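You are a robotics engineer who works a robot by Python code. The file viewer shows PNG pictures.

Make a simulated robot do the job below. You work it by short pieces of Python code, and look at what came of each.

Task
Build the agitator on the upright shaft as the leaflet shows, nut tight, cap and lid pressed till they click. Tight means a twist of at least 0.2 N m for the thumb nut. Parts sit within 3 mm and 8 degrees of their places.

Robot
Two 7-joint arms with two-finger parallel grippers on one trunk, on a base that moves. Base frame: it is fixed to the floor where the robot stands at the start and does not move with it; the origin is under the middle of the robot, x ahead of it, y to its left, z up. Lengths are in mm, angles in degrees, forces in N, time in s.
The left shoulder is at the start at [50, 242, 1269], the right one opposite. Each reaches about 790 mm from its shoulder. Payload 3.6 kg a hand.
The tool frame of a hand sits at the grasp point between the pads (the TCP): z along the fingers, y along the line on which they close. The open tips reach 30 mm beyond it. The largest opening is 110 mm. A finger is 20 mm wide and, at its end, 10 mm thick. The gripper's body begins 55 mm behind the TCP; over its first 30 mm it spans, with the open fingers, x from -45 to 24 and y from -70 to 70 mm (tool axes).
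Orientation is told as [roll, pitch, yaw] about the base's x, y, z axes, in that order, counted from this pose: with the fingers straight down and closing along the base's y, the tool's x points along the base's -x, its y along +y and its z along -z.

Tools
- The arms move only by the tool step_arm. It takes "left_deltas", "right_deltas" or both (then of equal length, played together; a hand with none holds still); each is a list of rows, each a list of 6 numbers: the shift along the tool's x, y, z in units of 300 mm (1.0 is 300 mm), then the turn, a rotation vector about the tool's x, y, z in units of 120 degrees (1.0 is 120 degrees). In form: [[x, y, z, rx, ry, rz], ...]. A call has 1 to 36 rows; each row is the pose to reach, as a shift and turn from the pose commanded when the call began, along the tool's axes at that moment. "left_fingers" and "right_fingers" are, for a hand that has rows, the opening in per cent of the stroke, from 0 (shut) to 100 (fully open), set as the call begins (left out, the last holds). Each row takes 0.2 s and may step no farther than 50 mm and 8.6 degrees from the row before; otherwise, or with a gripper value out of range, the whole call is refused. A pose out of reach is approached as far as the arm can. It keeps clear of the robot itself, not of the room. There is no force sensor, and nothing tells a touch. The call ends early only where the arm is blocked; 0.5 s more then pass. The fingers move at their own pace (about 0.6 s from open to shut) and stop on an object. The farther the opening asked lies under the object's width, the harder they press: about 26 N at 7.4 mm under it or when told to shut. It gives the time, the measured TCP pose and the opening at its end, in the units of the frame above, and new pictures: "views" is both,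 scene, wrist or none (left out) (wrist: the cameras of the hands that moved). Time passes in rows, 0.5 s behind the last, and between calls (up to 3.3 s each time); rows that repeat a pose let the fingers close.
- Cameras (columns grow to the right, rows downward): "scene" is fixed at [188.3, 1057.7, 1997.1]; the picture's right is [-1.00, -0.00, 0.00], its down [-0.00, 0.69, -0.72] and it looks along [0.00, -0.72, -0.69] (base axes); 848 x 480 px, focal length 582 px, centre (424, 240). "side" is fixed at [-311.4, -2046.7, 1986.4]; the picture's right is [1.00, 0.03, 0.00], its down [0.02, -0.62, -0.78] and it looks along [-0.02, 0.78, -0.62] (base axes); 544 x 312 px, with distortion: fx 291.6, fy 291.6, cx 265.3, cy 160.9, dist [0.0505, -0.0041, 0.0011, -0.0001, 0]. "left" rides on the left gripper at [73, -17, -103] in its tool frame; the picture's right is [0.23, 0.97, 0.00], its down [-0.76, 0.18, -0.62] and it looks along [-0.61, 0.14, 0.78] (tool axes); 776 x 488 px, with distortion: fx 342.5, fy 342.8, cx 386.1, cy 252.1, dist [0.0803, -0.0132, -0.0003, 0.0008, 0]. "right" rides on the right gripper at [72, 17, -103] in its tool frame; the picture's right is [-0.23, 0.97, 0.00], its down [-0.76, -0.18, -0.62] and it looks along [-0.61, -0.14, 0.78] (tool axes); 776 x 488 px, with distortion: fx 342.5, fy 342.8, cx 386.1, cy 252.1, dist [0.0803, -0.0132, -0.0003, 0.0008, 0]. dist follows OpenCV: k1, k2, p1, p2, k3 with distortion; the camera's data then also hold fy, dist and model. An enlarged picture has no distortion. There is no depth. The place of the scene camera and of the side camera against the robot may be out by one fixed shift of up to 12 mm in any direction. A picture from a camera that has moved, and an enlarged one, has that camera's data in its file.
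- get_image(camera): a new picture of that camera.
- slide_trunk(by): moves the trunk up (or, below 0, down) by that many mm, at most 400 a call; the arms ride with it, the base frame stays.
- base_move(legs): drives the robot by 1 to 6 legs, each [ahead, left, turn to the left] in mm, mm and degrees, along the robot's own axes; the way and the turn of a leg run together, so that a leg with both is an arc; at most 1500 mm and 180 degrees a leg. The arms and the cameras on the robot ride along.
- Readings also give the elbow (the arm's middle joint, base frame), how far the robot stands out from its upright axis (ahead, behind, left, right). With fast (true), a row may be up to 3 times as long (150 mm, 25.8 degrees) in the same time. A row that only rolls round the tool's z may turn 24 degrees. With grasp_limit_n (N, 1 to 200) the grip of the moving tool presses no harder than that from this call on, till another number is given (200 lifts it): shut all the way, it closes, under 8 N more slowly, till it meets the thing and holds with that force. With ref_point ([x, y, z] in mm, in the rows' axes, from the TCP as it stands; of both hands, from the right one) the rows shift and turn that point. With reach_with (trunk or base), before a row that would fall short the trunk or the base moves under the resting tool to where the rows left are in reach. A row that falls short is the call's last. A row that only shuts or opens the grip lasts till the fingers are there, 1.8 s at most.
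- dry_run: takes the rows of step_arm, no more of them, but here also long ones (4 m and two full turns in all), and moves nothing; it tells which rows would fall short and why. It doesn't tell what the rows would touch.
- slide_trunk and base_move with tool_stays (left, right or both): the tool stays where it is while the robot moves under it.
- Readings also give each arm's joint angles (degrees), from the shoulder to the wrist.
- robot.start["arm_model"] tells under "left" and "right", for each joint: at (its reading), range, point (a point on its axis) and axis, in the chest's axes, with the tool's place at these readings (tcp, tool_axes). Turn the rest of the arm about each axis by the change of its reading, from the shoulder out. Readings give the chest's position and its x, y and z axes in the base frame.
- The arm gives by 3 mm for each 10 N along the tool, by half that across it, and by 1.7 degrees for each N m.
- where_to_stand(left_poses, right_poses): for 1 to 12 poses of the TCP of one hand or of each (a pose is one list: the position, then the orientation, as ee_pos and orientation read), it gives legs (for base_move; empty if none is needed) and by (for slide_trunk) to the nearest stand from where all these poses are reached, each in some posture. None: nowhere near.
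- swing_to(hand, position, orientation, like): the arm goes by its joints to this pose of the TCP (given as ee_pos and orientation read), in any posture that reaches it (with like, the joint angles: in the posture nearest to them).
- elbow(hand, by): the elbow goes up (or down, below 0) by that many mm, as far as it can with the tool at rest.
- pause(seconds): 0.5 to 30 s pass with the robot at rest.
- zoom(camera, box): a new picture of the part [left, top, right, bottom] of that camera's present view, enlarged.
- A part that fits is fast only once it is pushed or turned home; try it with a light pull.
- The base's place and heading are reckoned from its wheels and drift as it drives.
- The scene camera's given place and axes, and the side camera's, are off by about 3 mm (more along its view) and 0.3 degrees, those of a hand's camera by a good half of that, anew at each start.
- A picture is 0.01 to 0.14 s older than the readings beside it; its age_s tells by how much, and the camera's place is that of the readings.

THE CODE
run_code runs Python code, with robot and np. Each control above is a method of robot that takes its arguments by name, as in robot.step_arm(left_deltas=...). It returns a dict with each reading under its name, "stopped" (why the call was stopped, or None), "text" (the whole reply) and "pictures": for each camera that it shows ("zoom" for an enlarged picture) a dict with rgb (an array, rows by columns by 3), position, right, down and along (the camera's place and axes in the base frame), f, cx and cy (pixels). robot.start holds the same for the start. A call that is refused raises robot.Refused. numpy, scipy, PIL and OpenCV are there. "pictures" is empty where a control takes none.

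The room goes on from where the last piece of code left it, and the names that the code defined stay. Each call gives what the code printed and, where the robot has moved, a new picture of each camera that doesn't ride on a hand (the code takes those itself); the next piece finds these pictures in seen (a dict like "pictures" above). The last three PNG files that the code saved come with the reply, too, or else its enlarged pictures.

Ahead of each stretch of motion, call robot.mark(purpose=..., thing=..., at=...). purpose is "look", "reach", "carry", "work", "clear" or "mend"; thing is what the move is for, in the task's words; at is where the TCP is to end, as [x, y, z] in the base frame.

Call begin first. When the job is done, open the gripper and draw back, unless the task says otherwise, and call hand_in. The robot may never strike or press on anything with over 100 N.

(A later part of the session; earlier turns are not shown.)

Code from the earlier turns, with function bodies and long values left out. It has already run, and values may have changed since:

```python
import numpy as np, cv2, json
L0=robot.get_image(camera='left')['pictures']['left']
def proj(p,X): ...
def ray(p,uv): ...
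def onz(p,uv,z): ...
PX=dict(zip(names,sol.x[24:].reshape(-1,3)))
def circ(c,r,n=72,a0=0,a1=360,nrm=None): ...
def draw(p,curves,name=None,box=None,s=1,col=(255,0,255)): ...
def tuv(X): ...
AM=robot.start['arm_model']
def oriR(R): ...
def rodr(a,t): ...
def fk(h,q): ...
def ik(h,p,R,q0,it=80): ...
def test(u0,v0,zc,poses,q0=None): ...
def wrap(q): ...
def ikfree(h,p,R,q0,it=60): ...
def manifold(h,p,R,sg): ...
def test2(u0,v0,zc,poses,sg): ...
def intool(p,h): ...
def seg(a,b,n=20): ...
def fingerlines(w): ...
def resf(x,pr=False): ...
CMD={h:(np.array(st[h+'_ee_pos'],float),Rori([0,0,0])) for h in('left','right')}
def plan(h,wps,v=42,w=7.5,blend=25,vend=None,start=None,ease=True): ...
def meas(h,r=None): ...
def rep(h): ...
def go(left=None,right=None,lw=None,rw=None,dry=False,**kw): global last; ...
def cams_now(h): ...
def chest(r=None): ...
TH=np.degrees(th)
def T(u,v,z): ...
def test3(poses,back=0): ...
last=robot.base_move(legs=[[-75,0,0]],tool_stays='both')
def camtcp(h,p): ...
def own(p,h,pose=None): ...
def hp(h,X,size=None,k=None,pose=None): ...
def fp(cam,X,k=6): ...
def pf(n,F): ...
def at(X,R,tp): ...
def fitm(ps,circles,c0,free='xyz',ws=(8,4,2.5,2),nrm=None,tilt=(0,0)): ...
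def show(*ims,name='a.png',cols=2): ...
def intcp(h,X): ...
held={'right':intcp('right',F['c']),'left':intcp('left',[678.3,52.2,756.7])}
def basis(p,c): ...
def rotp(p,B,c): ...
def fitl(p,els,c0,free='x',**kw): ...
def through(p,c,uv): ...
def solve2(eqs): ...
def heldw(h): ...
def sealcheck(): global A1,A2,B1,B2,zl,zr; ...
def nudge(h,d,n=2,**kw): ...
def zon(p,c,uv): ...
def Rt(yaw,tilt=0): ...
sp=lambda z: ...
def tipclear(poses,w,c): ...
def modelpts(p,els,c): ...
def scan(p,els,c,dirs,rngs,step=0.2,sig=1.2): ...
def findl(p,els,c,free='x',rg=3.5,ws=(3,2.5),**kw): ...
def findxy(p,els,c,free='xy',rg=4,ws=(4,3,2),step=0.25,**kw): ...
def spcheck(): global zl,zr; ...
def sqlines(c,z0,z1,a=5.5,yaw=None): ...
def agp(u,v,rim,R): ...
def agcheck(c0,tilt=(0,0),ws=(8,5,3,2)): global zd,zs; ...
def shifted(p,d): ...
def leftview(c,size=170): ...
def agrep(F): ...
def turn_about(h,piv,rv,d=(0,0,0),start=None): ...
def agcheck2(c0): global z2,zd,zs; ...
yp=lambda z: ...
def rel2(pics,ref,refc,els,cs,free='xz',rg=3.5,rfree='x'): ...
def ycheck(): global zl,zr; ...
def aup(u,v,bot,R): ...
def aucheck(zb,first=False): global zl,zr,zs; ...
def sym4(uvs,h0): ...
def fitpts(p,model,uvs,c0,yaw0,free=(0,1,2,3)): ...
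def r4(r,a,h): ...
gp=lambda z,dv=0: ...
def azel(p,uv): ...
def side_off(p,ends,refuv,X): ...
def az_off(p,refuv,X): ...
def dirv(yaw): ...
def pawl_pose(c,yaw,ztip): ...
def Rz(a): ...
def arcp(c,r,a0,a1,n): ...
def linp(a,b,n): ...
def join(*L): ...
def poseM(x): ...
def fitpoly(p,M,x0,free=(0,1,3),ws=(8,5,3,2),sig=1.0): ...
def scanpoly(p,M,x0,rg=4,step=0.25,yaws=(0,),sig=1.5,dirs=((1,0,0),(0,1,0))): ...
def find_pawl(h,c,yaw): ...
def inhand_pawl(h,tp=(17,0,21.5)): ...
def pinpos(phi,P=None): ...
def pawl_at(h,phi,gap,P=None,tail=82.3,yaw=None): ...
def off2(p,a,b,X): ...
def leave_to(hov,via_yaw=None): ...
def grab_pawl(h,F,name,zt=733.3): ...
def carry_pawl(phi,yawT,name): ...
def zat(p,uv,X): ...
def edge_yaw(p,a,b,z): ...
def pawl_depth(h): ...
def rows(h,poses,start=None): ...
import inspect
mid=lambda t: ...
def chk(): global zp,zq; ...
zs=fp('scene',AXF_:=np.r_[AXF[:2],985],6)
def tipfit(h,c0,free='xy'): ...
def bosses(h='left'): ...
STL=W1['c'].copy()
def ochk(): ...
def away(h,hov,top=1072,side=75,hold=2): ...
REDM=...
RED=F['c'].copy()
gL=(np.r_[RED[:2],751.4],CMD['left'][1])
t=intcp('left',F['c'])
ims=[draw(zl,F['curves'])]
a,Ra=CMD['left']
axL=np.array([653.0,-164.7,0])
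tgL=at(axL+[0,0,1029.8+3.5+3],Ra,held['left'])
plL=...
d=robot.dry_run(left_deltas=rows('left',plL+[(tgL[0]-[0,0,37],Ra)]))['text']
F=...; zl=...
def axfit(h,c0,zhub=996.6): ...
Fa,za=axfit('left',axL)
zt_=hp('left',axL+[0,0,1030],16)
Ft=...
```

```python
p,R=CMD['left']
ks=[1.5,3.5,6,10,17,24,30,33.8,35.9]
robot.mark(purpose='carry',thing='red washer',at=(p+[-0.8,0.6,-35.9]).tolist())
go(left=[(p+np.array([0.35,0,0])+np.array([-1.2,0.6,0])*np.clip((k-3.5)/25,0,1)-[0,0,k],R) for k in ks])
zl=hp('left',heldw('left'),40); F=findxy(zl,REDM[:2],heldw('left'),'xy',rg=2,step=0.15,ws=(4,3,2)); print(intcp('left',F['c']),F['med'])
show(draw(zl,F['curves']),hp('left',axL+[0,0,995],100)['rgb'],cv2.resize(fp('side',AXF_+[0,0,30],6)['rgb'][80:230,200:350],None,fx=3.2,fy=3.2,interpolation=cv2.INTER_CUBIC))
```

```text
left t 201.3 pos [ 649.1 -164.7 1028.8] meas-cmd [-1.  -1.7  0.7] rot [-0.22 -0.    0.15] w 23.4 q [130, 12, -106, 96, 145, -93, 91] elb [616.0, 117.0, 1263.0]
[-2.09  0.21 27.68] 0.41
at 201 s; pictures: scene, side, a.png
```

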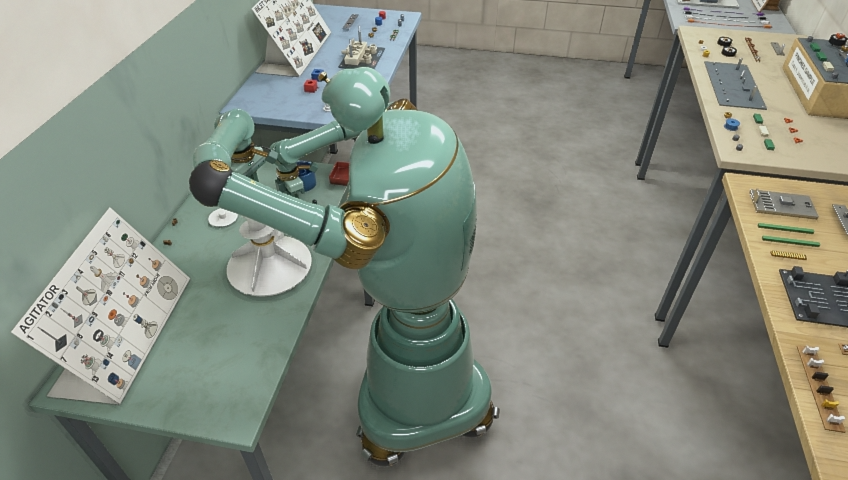

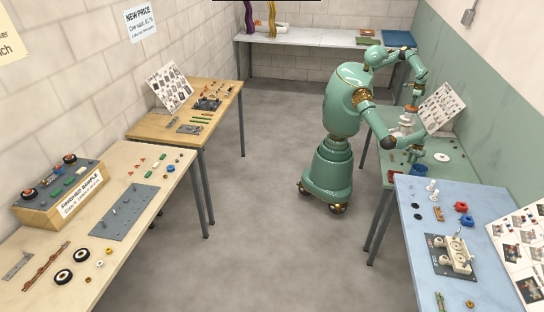

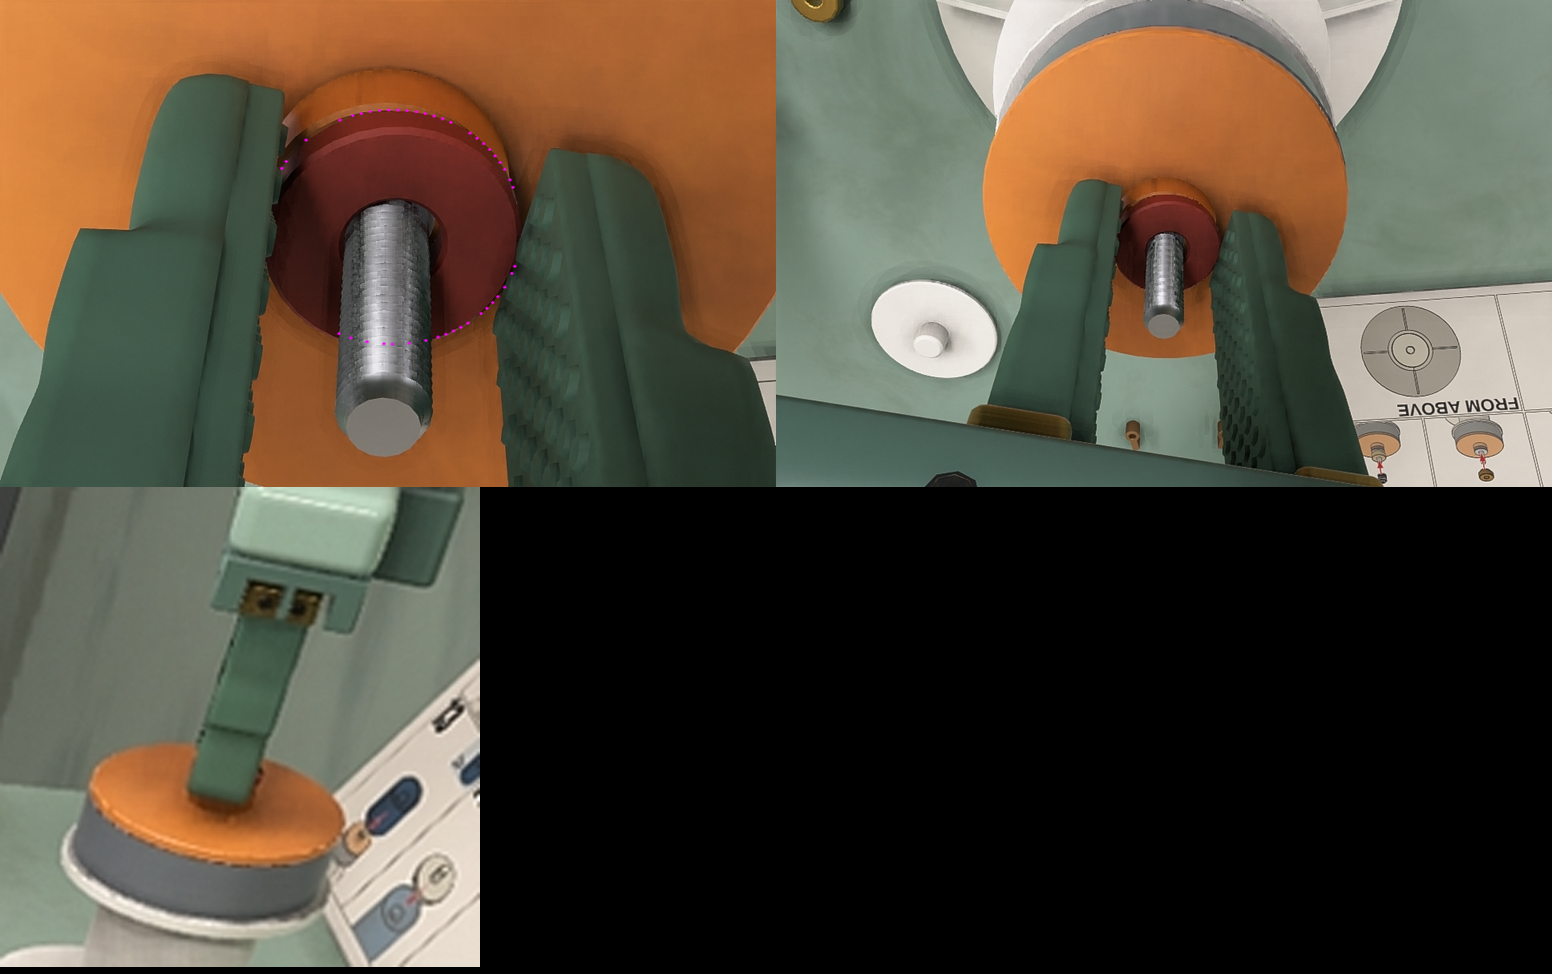

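```python
a,Ra=CMD['left']; obsL=(T(25,165,1088),Rt(-55,40))
plL=[(a,Ra)]*2+plan('left',[(a*[1,1,0]+[0,0,1074],Ra),(T(5,60,1078),Rt(-22,7)),obsL],blend=12,vend=8)
b,Rb=CMD['right']; axR=np.array([653.0,-165.4,0]); held['right']=np.array([0.6,0.02,29.4])
tgR=at(axR+[0,0,1028.3+4+1.6],Rb,held['right'])
plR=plan('right',[(b+[0,0,8],Rb),(b+[0,0,50],Rb),(T(18,-185,975),Rb),(T(4,-60,1072),Rb),(tgR[0]*[1,1,0]+[0,0,1072],Rb),tgR],blend=10,vend=4)
plR=[(b+[0,0,3],Rb)]+plR
for i in range(max(len(plR),len(plL))):
    l_=plL[min(i,len(plL)-1)][0]; r_=plR[min(i,len(plR)-1)][0]; print(i,tuv(l_).round(),tuv(r_).round(),round(np.linalg.norm(l_-r_)))
go(left=plL,right=plR+[(tgR[0]-[0,0,33],Rb)],dry=True)
cl=own(L0,'left',obsL); print(tuv(cl['position']),[proj(cl,axL+[0,0,z_])[0].round() for z_ in (980,1030,1060,1090)])
print([proj(cl,obsL[0]+obsL[1]@np.array(q))[0].round() for q in [(10,-27,30),(10,27,30),(10,-30,-55),(10,30,-55),(24,-70,-55),(24,0,-55),(24,70,-55)]])
```

```text
0 [  -4.   -3. 1028.] [  22. -294.  751.] 403
1 [  -4.   -3. 1028.] [  22. -294.  764.] 394
2 [  -4.   -3. 1044.] [  22. -293.  797.] 382
3 [  -3.    4. 1074.] [  21. -273.  832.] 368
4 [   3.   44. 1077.] [  21. -251.  867.] 363
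5 [   7.   70. 1079.] [  20. -230.  901.] 349
6 [  10.   87. 1081.] [  19. -209.  936.] 329
7 [  13.  103. 1082.] [  18. -187.  971.] 311
8 [  16.  120. 1084.] [  15. -156.  997.] 289
9 [  19.  136. 1085.] [  11. -124. 1022.] 268
10 [  22.  149. 1086.] [   8.  -92. 1047.] 245
11 [  23.  157. 1087.] [   4.  -60. 1071.] 218
12 [  24.  162. 1088.] [   2.  -34. 1072.] 198
13 [  25.  165. 1088.] [   1.  -19. 1072.] 186
14 [  25.  165. 1088.] [   0.   -9. 1071.] 176
15 [  25.  165. 1088.] [   0.   -5. 1067.] 173
16 [  25.  165. 1088.] [   0.   -4. 1063.] 173
18 rows every row is in reach
[ -59.74  256.25 1118.55] [array([218., 105.]), array([201., 169.]), array([190., 210.]), array([178., 253.])]
[array([327., 167.]), array([451., 194.]), array([260., 334.]), array([517., 370.]), array([  6., 251.]), array([411., 311.]), array([719., 363.])]
at 201 s; pictures: scene, side
```

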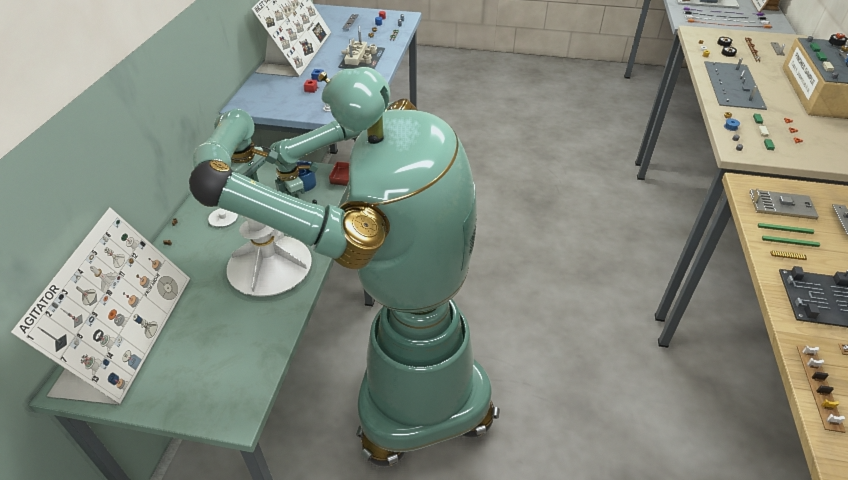

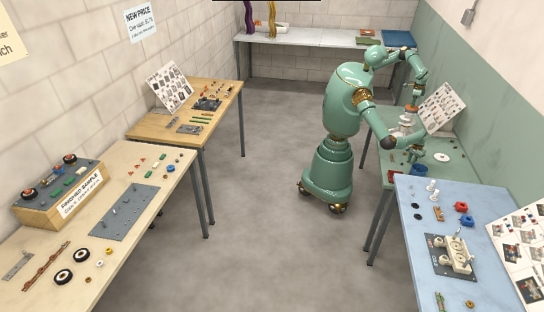

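```python
robot.mark(purpose='clear',thing='red washer',at=obsL[0].tolist())
up=[(b,Rb)]*(len(plL)-4)+[(b+[0,0,k],Rb) for k in (3,9,17,24)]
go(left=plL,right=up,lw=36); held.pop('left')
STM=[dict(r=4.56,dz=-0.3,arcs=[(100,260)]),dict(r=11.9,arcs=[(150,200)]),dict(r=11.9,dz=-0.83,arcs=[(-50,50)])]
zr=hp('right',heldw('right'),40); Wb=findxy(zr,STM,heldw('right'),'xy',rg=2,step=0.1,ws=(4,3,2)); print('washer',intcp('right',Wb['c']),Wb['med'])
zo=hp('left',axL+[0,0,1005],70)
show(draw(zr,Wb['curves']),zo['rgb'],fp('scene',STL+[0,0,20],6)['rgb'])
```

```text
left t 205.0 pos [ 706.5   -4.9 1088.5] meas-cmd [-2.5 -1.6  0.5] rot [0.36 0.17 0.05] w 35.9 q [114, 62, -82, 122, 120, -74, 29] elb [550.0, 364.0, 1165.0]
right t 205.0 pos [ 620.9 -455.1  773.4] meas-cmd [-1.4 -1.4  1.6] rot [-0.06  0.08 -0.15] w 22.2 q [60, 51, -64, 101, 98, -106, 32] elb [365.0, -594.0, 993.0]
washer [ 0.6   0.12 29.4 ] 0.48
at 205 s; pictures: scene, side, a.png
```

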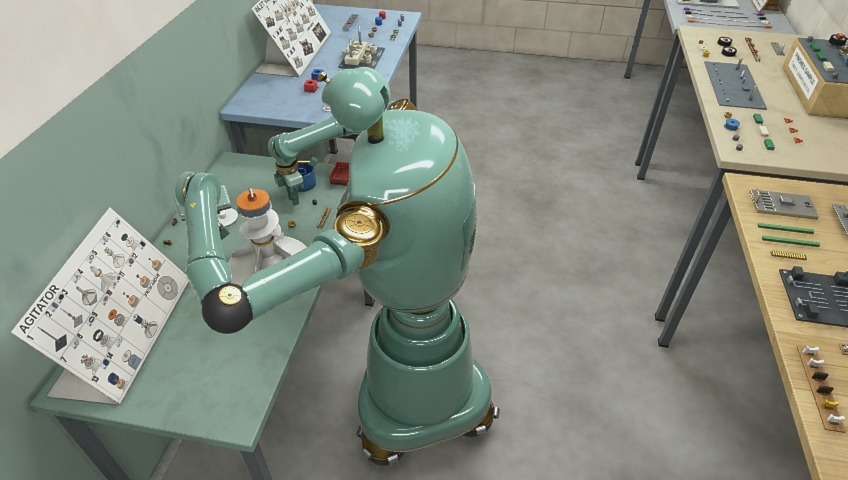

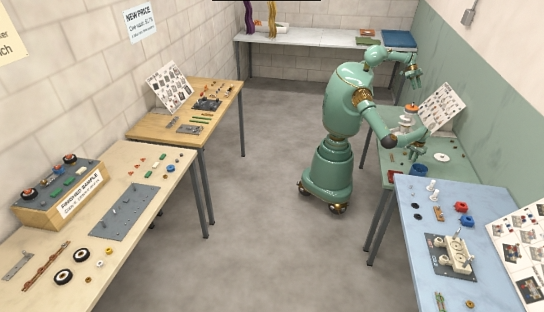

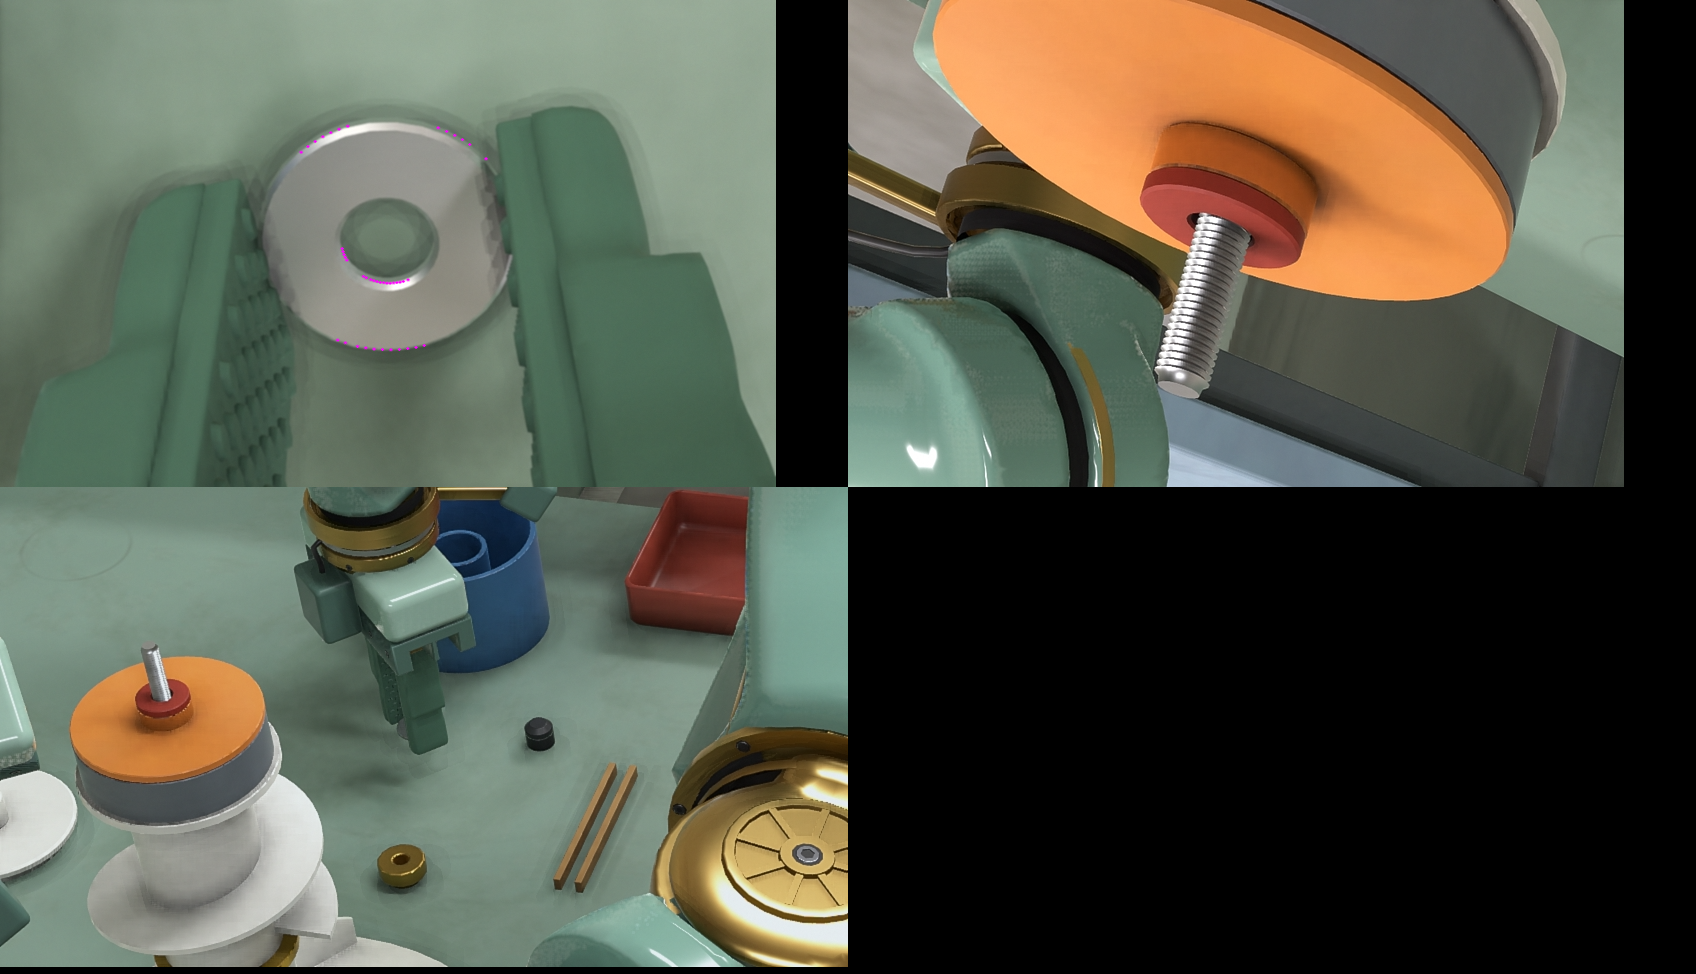

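```python
b,Rb=CMD['right']
plR=plan('right',[(b+[0,0,25],Rb),(T(18,-185,975),Rb),(T(4,-60,1072),Rb),(tgR[0]*[1,1,0]+[0,0,1072],Rb),tgR],blend=10,vend=4)
d=robot.dry_run(right_deltas=rows('right',plR))['text']; print(d)
if 'every row' in d:
    robot.mark(purpose='carry',thing='steel washer',at=tgR[0].tolist()); go(right=plR)
    zr=hp('right',heldw('right'),40); Wb=findxy(zr,STM,heldw('right'),'xy',rg=2,step=0.1,ws=(4,3,2)); print('washer',intcp('right',Wb['c']),Wb['med'])
    zo=hp('left',axL+[0,0,1025],50)
    show(draw(zr,Wb['curves']),zo['rgb'],fp('scene',AXF_+[0,0,40],6)['rgb'],hp('right',axR+[0,0,1000],100)['rgb'])
```

```text
every row is in reach
right t 208.6 pos [ 651.1 -164.6 1062.9] meas-cmd [-2.4  0.5 -0.4] rot [-0.06  0.08 -0.15] w 22.1 q [112, 11, -80, 92, 146, -127, 82] elb [534.0, -425.0, 1192.0]
washer [ 0.73 -0.57 29.4 ] 0.62
at 209 s; pictures: scene, side, a.png
```

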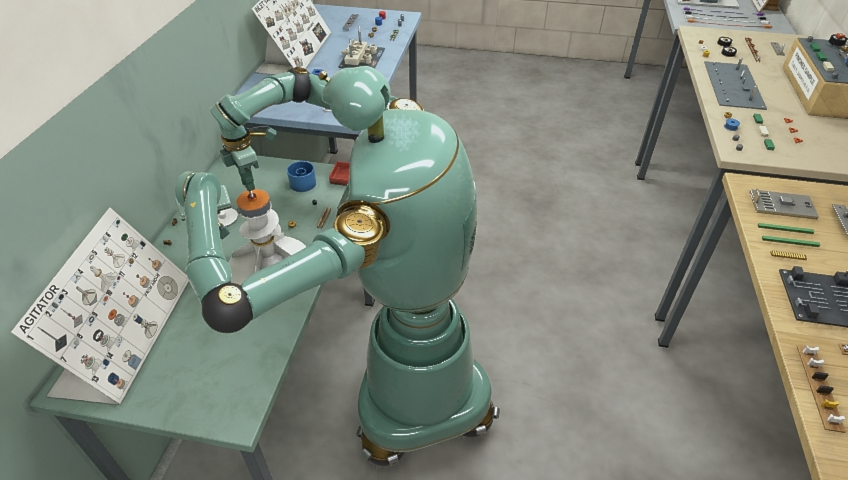

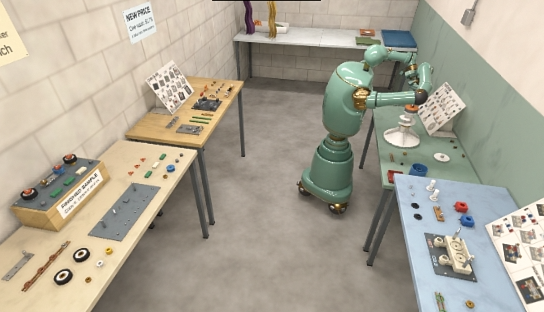

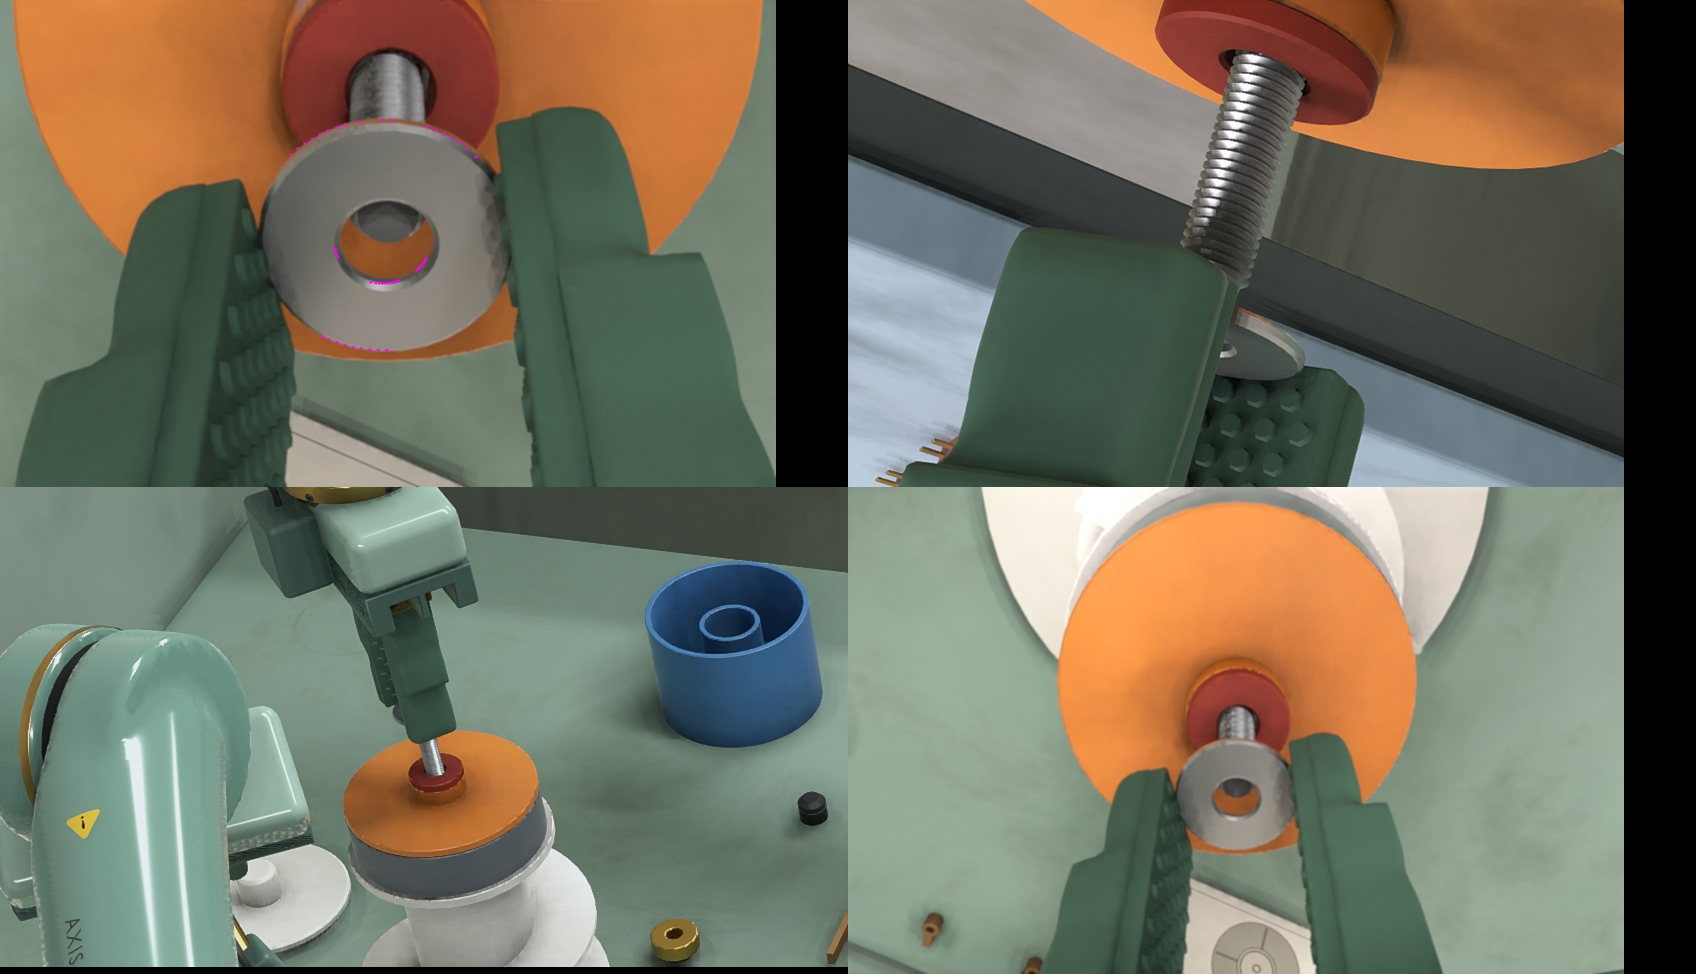

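```python
zt_=hp('right',axR+[0,0,1029],16)
for zz in (1027,1028,1029,1030):
    Ft=findxy(zt_,[dict(r=2.93,arcs=[(100,260)])],axR+[0,0,zz],'xy',rg=2,step=0.1,ws=(6,4,3)); print(zz,Ft['c'],Ft['med'],Rb.T@(Ft['c']-heldw('right')))
zw=hp('right',axR+[0,0,1000],100)
Fr_=findxy(zw,[dict(r=43,dz=-8.3,arcs=[(-100,100)])],axR+[0,0,995.5],'xyz',rg=3,step=0.2,ws=(4,3,2)); pf('disc',Fr_)
A=findl(zo,[dict(r=3.9,side=(-24,-8))],axL+[0,0,1030],'x',rg=3); pf('thread',A)
wc=np.r_[A['c'][:2],1035]
Bq=findl(zo,[dict(r=11.9,arcs=[(30,150)]),dict(r=11.9,arcs=[(-150,-30)])][:1],wc,'xz',rg=3); pf('washer a',Bq)
Bq2=findl(zo,[dict(r=11.9,arcs=[(-150,-30)])],wc,'xz',rg=3); pf('washer b',Bq2)
print(A['B'])
show(draw(zt_,Ft['curves']),draw(zo,A['curves']+Bq['curves']),draw(zo,Bq2['curves']),draw(zw,Fr_['curves']))
```

```text
1027 [ 653.84 -165.08 1027.  ] 0.29 [-0.88 -0.21  6.9 ]
1028 [ 653.34 -165.3  1028.  ] 0.29 [-0.34 -0.11  5.9 ]
1029 [ 652.83 -165.51 1029.  ] 0.25 [0.2  0.01 4.9 ]
1030 [ 652.32 -165.71 1030.  ] 0.25 [0.74 0.13 3.9 ]
disc c [ 652.28 -165.63  996.64] tilt [0. 0.] r,dz [[43.0, -8.3]] med 0.49 inl 94 / 100
thread c [ 652.93 -164.7  1030.  ] tilt [0. 0.] r,dz [[3.9, 0.0]] med 0.46 inl 38 / 47
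washer a c [ 649.81 -164.83 1032.09] tilt [0. 0.] r,dz [[11.9, 0.0]] med 0.89 inl 13 / 23
Traceback (most recent call last):
  File "code41", line 25, in findl
    return fitl(p,els,scan(p,els,c,dirs,[rg]*len(dirs),0.1 if len(dirs)==1 else 0.2),free,ws=ws,**kw)
  File "code31", line 10, in fitl
    F=fitm(rotp(p,B,c0),els,[0,0,0],free,**kw); F['d']=F['c'].copy(); F['c']=c0+B@F['c']; F['B']=B
  File "code27", line 27, in fitm
    s=least_squares(f,x[idx],loss='cauchy',f_scale=0.7); x[idx]=s.x
  File "code27", line 26, in f
    return np.concatenate([((proj(p,pts(y,i,u,h))-e)*nv).sum(1) for p,i,u,h,e,nv,j in E if len(u)])
           ~~~~~~~~~~~~~~^^^^^^^^^^^^^^^^^^^^^^^^^^^^^^^^^^^^^^^^^^^^^^^^^^^^^^^^^^^^^^^^^^^^^^^^^^
ValueError: need at least one array to concatenate
at 209 s; pictures: 582_zoom.png, 583_zoom.png
```

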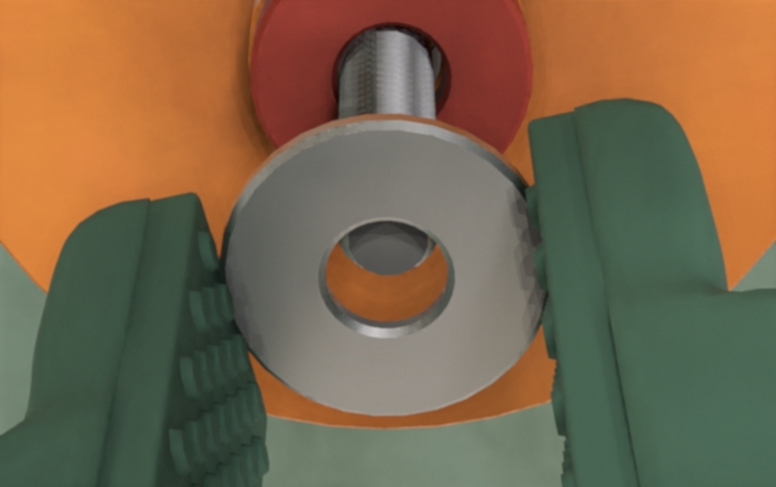

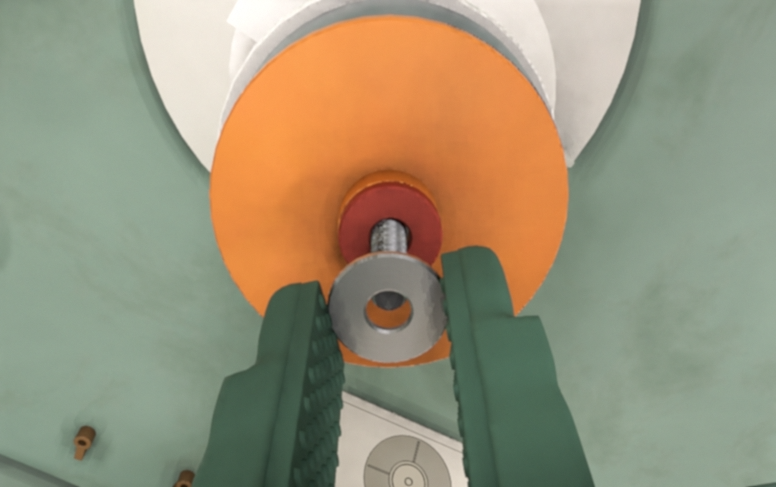

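```python
def latd(p,uv,c):
    r_=np.asarray(ray(p,uv)).reshape(-1)[-3:]; h_=r_[:2]/np.linalg.norm(r_[:2]); d=np.asarray(c)[:2]-p['position'][:2]
    s=d@h_; return -(h_[0]*d[1]-h_[1]*d[0]), p['position'][2]+r_[2]/np.linalg.norm(r_[:2])*s
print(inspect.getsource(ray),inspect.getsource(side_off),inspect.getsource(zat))
for uv in [(1304.5-848,358),(1188-848,230),(1258-848,245),(1228-848,80),(1298-848,100)]: print(uv,latd(zo,uv,A['c']))
im=draw(zo,[circ(np.r_[A['c'][:2],1035.5],12),circ(np.r_[A['c'][:2],1034],12),circ(np.r_[A['c'][:2],1028.8],3.95)]+A['curves'])
show(cv2.resize(im[150:400,250:520],None,fx=3,fy=3,interpolation=cv2.INTER_CUBIC))
```

```text
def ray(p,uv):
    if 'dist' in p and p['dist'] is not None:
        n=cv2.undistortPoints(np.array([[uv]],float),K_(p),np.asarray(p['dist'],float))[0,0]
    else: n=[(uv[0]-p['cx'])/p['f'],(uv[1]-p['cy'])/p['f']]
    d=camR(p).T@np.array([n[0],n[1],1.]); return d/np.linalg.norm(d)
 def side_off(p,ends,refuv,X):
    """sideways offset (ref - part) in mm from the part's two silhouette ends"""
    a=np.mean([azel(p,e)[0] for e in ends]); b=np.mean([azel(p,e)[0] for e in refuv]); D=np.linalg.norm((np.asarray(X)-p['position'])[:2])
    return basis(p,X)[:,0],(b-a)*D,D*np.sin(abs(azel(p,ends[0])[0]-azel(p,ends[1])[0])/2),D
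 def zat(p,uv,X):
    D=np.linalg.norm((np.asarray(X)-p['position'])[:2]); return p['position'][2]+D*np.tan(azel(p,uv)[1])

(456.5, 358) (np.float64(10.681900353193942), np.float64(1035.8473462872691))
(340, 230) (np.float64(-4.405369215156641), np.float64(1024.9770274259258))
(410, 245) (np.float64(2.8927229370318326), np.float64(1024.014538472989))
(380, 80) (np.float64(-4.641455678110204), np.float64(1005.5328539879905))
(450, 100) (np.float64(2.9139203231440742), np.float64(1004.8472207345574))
at 209 s; pictures: a.png
```

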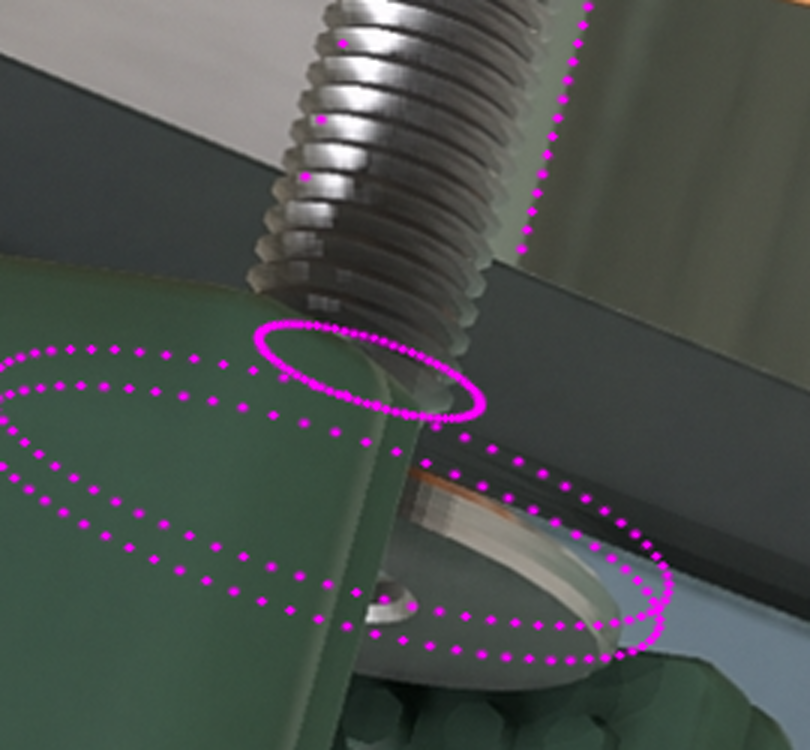

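```python
p,R=CMD['right']
ks=[2,4.5,7,10.5,17,24,29.5,32.6,34.3]
robot.mark(purpose='carry',thing='steel washer',at=(p-[0,0,34.3]).tolist())
go(right=[(p-[0,0,k],R) for k in ks])
zr=hp('right',heldw('right'),40); zo=hp('left',axL+[0,0,1005],50)
show(zr['rgb'],zo['rgb'])
```

```text
right t 210.5 pos [ 650.5 -164.2 1033.2] meas-cmd [-3.   0.9  4.2] rot [ 0.    0.   -0.15] w 21.5 q [108, 11, -80, 94, 142, -126, 83] elb [542.0, -428.0, 1166.0]
at 211 s; pictures: scene, side, a.png
```

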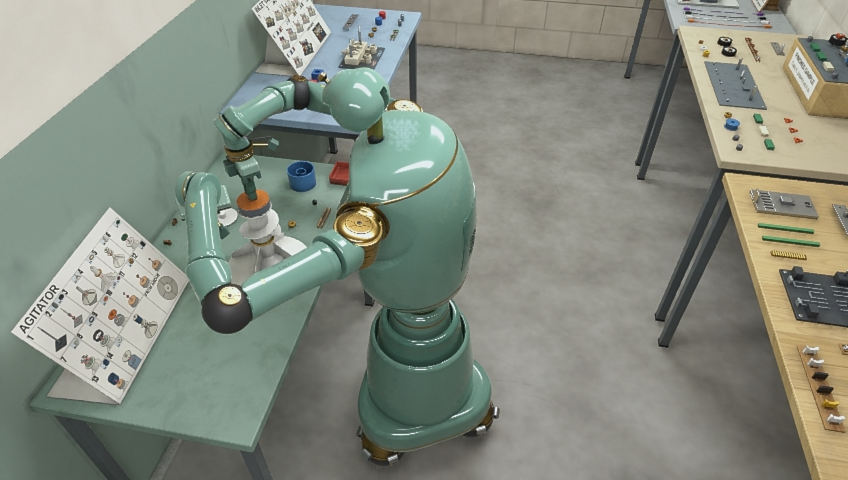

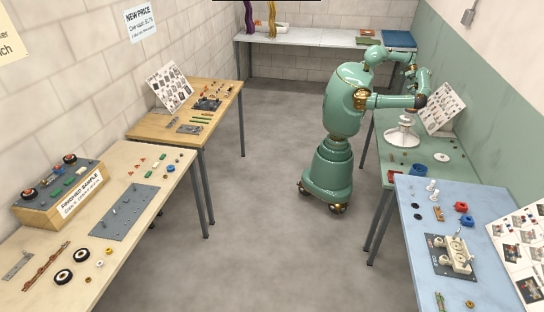

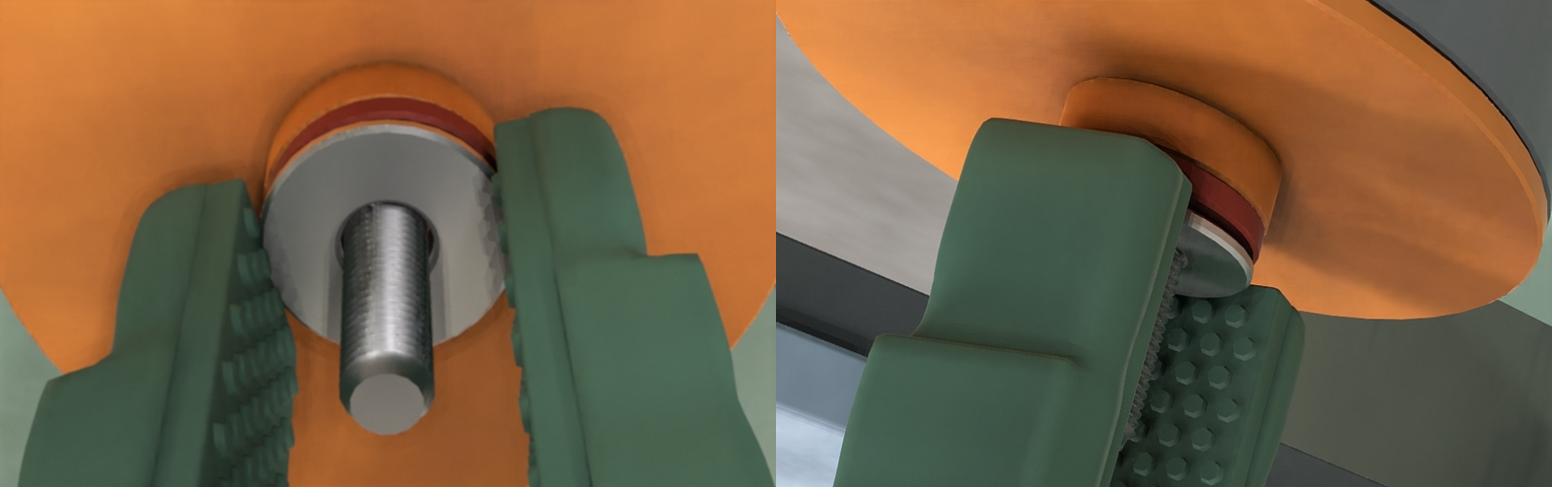

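```python
print([ (j['at'],j['range']) for j in AM['right']['joints']] if 'joints' in AM['right'] else AM['right'])
print([l for l in last['text'].split('\n') if 'allow' in l])
p,R=CMD['right']
for sgn,ys in ((1,np.arange(65,400,20)),(-1,np.arange(25,-140,-20))):
    ps=[(np.r_[p[:2],1050],R)]+[(np.r_[p[:2],1050],Rt(y)) for y in ys]
    print(list(ys)); print(robot.dry_run(right_deltas=rows('right',ps))['text'])
```

```text
{'at': [156.42, 65.4, -128.2, 119.7, -100.99, 118.69, -172.45], 'range': [[-66.0, 170.0], [-23.0, 147.0], [-147.0, 147.0], [2.0, 144.0], [-164.0, 164.0], [-164.0, 164.0], [-172.0, 172.0]], 'point': [[19.4, -173.5, 0.3], [19.4, -241.5, 0.3], [35.0, -326.6, 36.0], [96.2, -515.7, 131.2], [173.4, -466.2, 162.0], [302.2, -322.4, 194.4], [306.8, -322.4, 139.5]], 'axis': [[0.0, -1.0, 0.0001], [0.9167, -0.0001, -0.3997], [0.1664, -0.9092, 0.3817], [-0.4956, 0.2576, 0.8295], [0.658, 0.7347, 0.1651], [-0.0709, 0.8585, -0.508], [0.0834, -0.0001, -0.9965]], 'slides': [False, False, False, False, False, False, False], 'tcp': [318.1, -322.4, 5.0], 'tool_axes': [[-0.9965, 0.0008, -0.0834], [0.0008, 1.0, -0.0001], [0.0834, -0.0001, -0.9965]]}
["right joints allow a turn about the tool's z of: [130.0, -280.0]"]
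[np.int64(65), np.int64(85), np.int64(105), np.int64(125), np.int64(145), np.int64(165), np.int64(185), np.int64(205), np.int64(225), np.int64(245), np.int64(265), np.int64(285), np.int64(305), np.int64(325), np.int64(345), np.int64(365), np.int64(385)]
right hand would fall short: row 16, 17, 18 (row 16: joint 6, 7 at its end (1 is at the shoulder); short by 2.0 mm and 15.0 degrees; another posture of the arm reaches the last pose; with reach_with the robot looks for a place from which the rows are in reach)
[np.int64(25), np.int64(5), np.int64(-15), np.int64(-35), np.int64(-55), np.int64(-75), np.int64(-95), np.int64(-115), np.int64(-135)]
right hand would fall short: row 8, 9, 10 (row 8: joint 5, 7 at its end (1 is at the shoulder); short by 2.0 mm and 4.0 degrees; another posture of the arm reaches the last pose; with reach_with the robot looks for a place from which the rows are in reach)
at 211 s; pictures: scene, side
```

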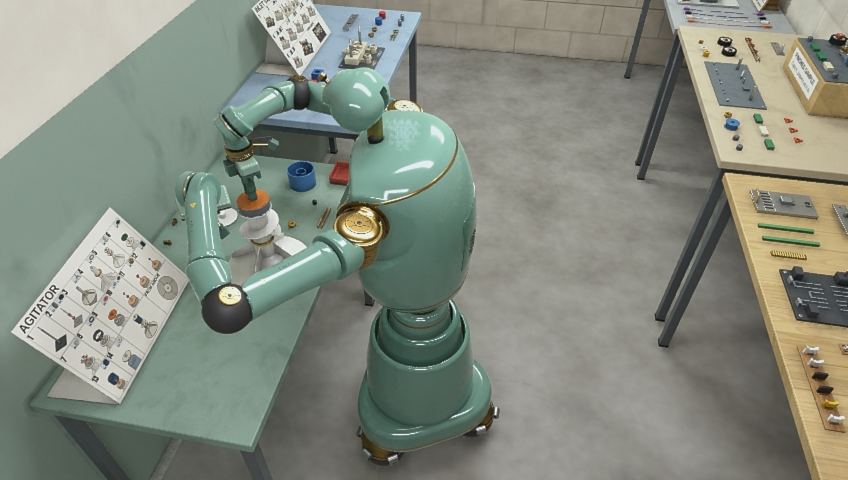

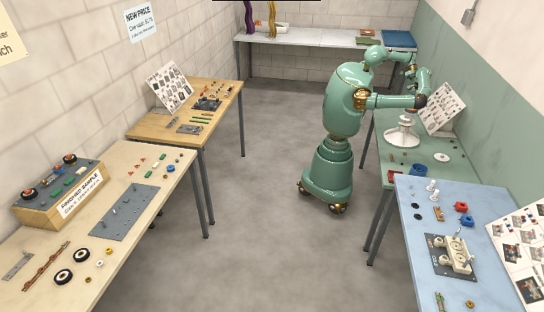

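```python
nut=PX['nut']+[-3,-4,-0.5]; a,Ra=CMD['right']
hovR=(np.r_[nut[:2],732+30+12],Rt(100))
plR=[(a+[0,0,1.5],Ra),(a+[0,0,3],Ra)]+plan('right',[(a*[1,1,0]+[0,0,1072],Ra),(T(0,-70,1072),Rt(52)),(T(-2,-190,950),Rt(82)),(hovR[0]+[0,0,70],hovR[1]),hovR],blend=14,vend=6,start=(a+[0,0,3],Ra))
d=robot.dry_run(right_deltas=rows('right',plR+[(hovR[0]-[0,0,25],hovR[1])]))['text']; print(d,len(plR)); print([tuv(p).round().tolist() for p,R in plR])
if 'every row' in d:
    robot.mark(purpose='reach',thing='thumb nut',at=hovR[0].tolist()); go(right=plR,rw=38); held.pop('right')
    zr=hp('right',nut-[0,0,3],36); zo=hp('left',axL+[0,0,1012],45)
    show(zr['rgb'],zo['rgb'],fp('scene',AXF_+[0,0,20],6)['rgb'],hp('right',nut,130)['rgb'])
```

```text
every row is in reach 17
[[0.0, -4.0, 1030.0], [0.0, -4.0, 1032.0], [0.0, -4.0, 1048.0], [0.0, -15.0, 1072.0], [0.0, -54.0, 1072.0], [-0.0, -87.0, 1054.0], [-1.0, -115.0, 1027.0], [-1.0, -142.0, 999.0], [-2.0, -169.0, 971.0], [-2.0, -191.0, 940.0], [-2.0, -194.0, 901.0], [-2.0, -197.0, 862.0], [-2.0, -198.0, 826.0], [-2.0, -198.0, 803.0], [-2.0, -198.0, 788.0], [-2.0, -198.0, 780.0], [-2.0, -198.0, 774.0]]
right t 214.5 pos [ 613.4 -357.3  774.1] meas-cmd [-2.7 -1.9  0.1] rot [ 0.1  -0.    0.05] w 37.8 q [45, 33, -45, 107, 96, -133, -2] elb [374.0, -517.0, 908.0]
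at 214 s; pictures: scene, side, a.png
```

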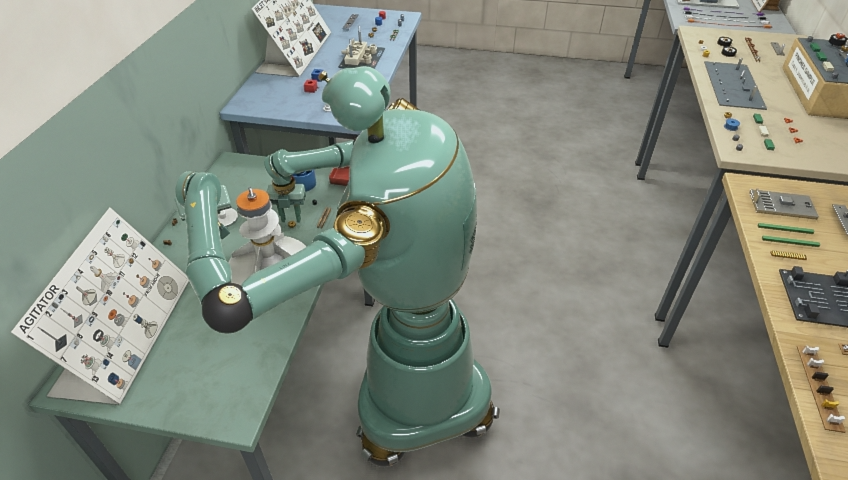

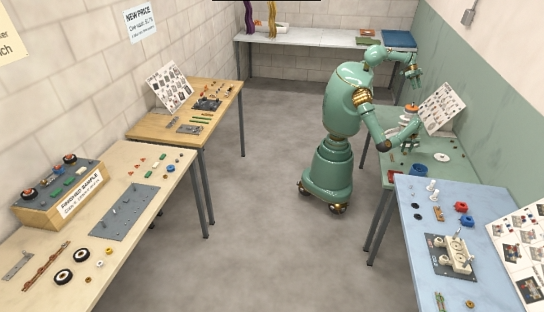

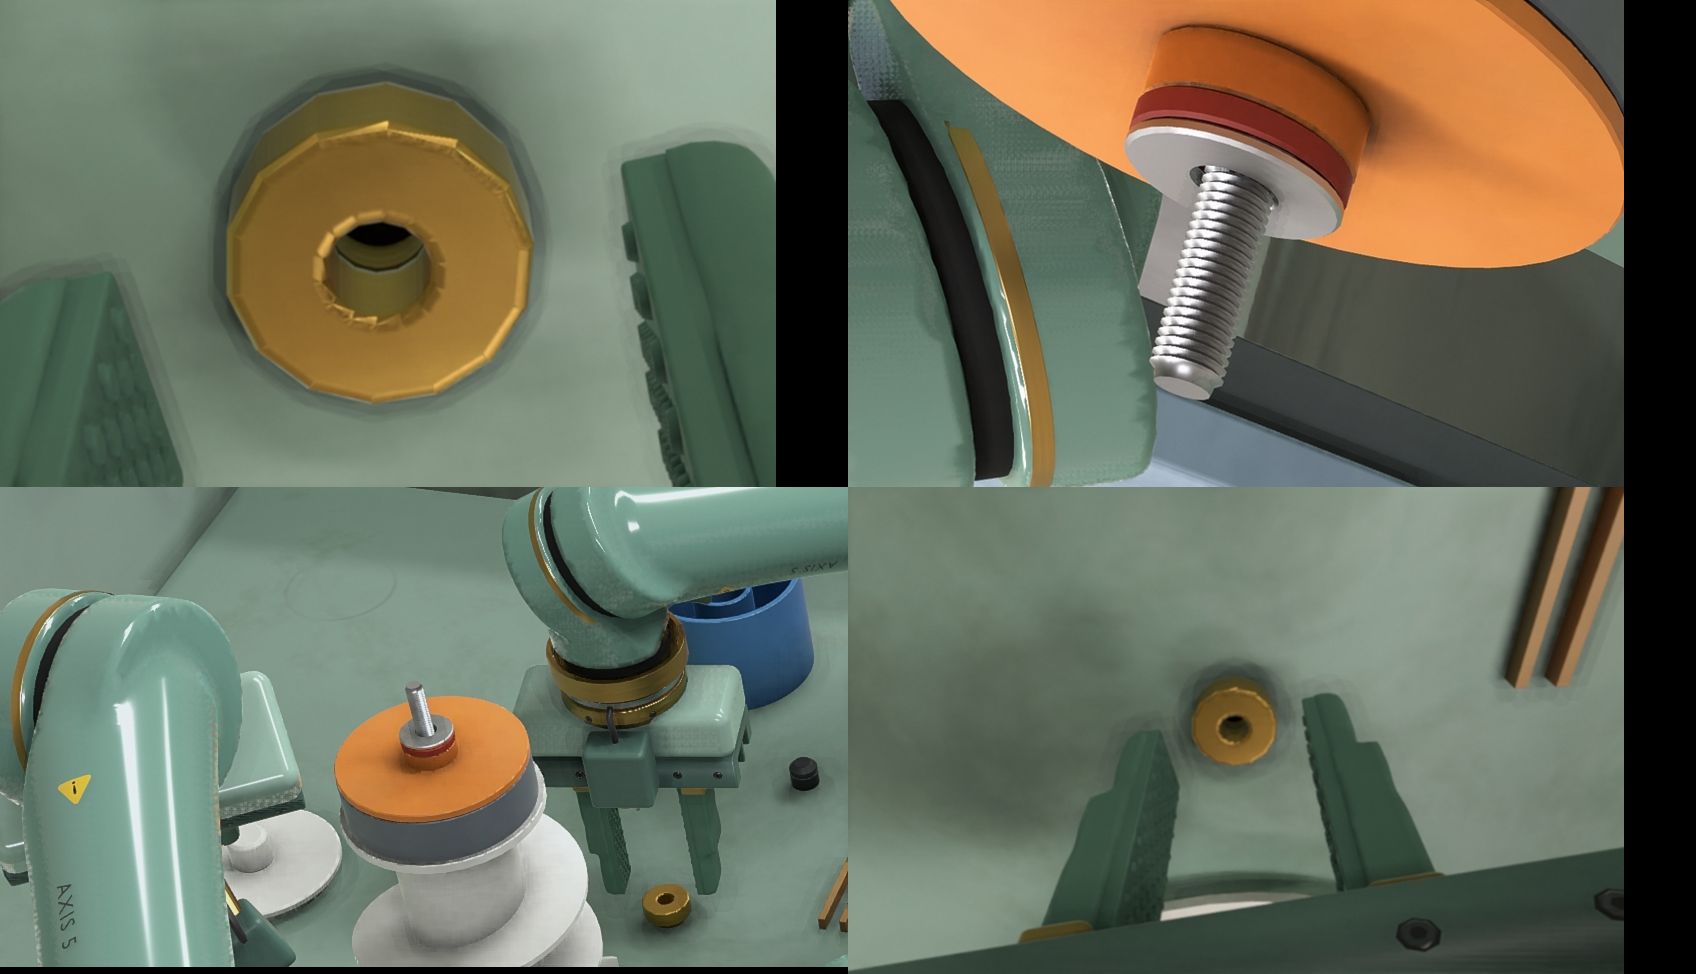

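```python
vs=np.array([(386,124),(456,139),(508,184),(531,245),(521,311),(490,362),(437,393),(376,402),(315,388),(263,350),(230,298),(228,237),(259,175),(318,135)],float)
for zz in (730,731,732):
    P=np.array([onz(zr,uv,zz) for uv in vs]); c=P.mean(0); d=P-c; an=np.degrees(np.arctan2(d[:,1],d[:,0]))
    ph=np.degrees(np.angle(np.exp(1j*np.radians(an*14)).mean()))/14
    print(zz,c,np.linalg.norm(d,axis=1).round(2).mean(),'vertex az table',(ph-TH)%(360/14))
NUTM=[dict(r=12.8,dz=-0.6),dict(r=12.8,dz=-9,arcs=[(-60,60)],fz=1),dict(r=4.3,dz=-0.8,arcs=[(-70,70)],fr=1)]
F=findxy(zr,[dict(r=12.8,dz=-0.6,fr=1)]+NUTM[1:],np.r_[c[:2],731.5],'xy',rg=2,step=0.1,ws=(5,3,3)); pf('nut',F)
zs=fp('scene',PX['nut'],6); zd=fp('side',PX['nut'],6)
show(draw(zr,F['curves']),cv2.resize(zs['rgb'][200:290,364:484],None,fx=5.4,fy=5.4,interpolation=cv2.INTER_CUBIC))
```

```text
730 [ 617.26 -353.53  730.  ] 12.961428571428572 vertex az table 7.600841562905826
731 [ 617.14 -354.03  731.  ] 12.875714285714286 vertex az table 7.600841562905852
732 [ 617.03 -354.52  732.  ] 12.786428571428575 vertex az table 7.600841562905844
nut c [ 617.25 -354.13  731.5 ] tilt [0. 0.] r,dz [[12.79, -0.6], [12.8, -8.94], [4.22, -0.8]] med 0.61 inl 159 / 236
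at 214 s; pictures: a.png
```

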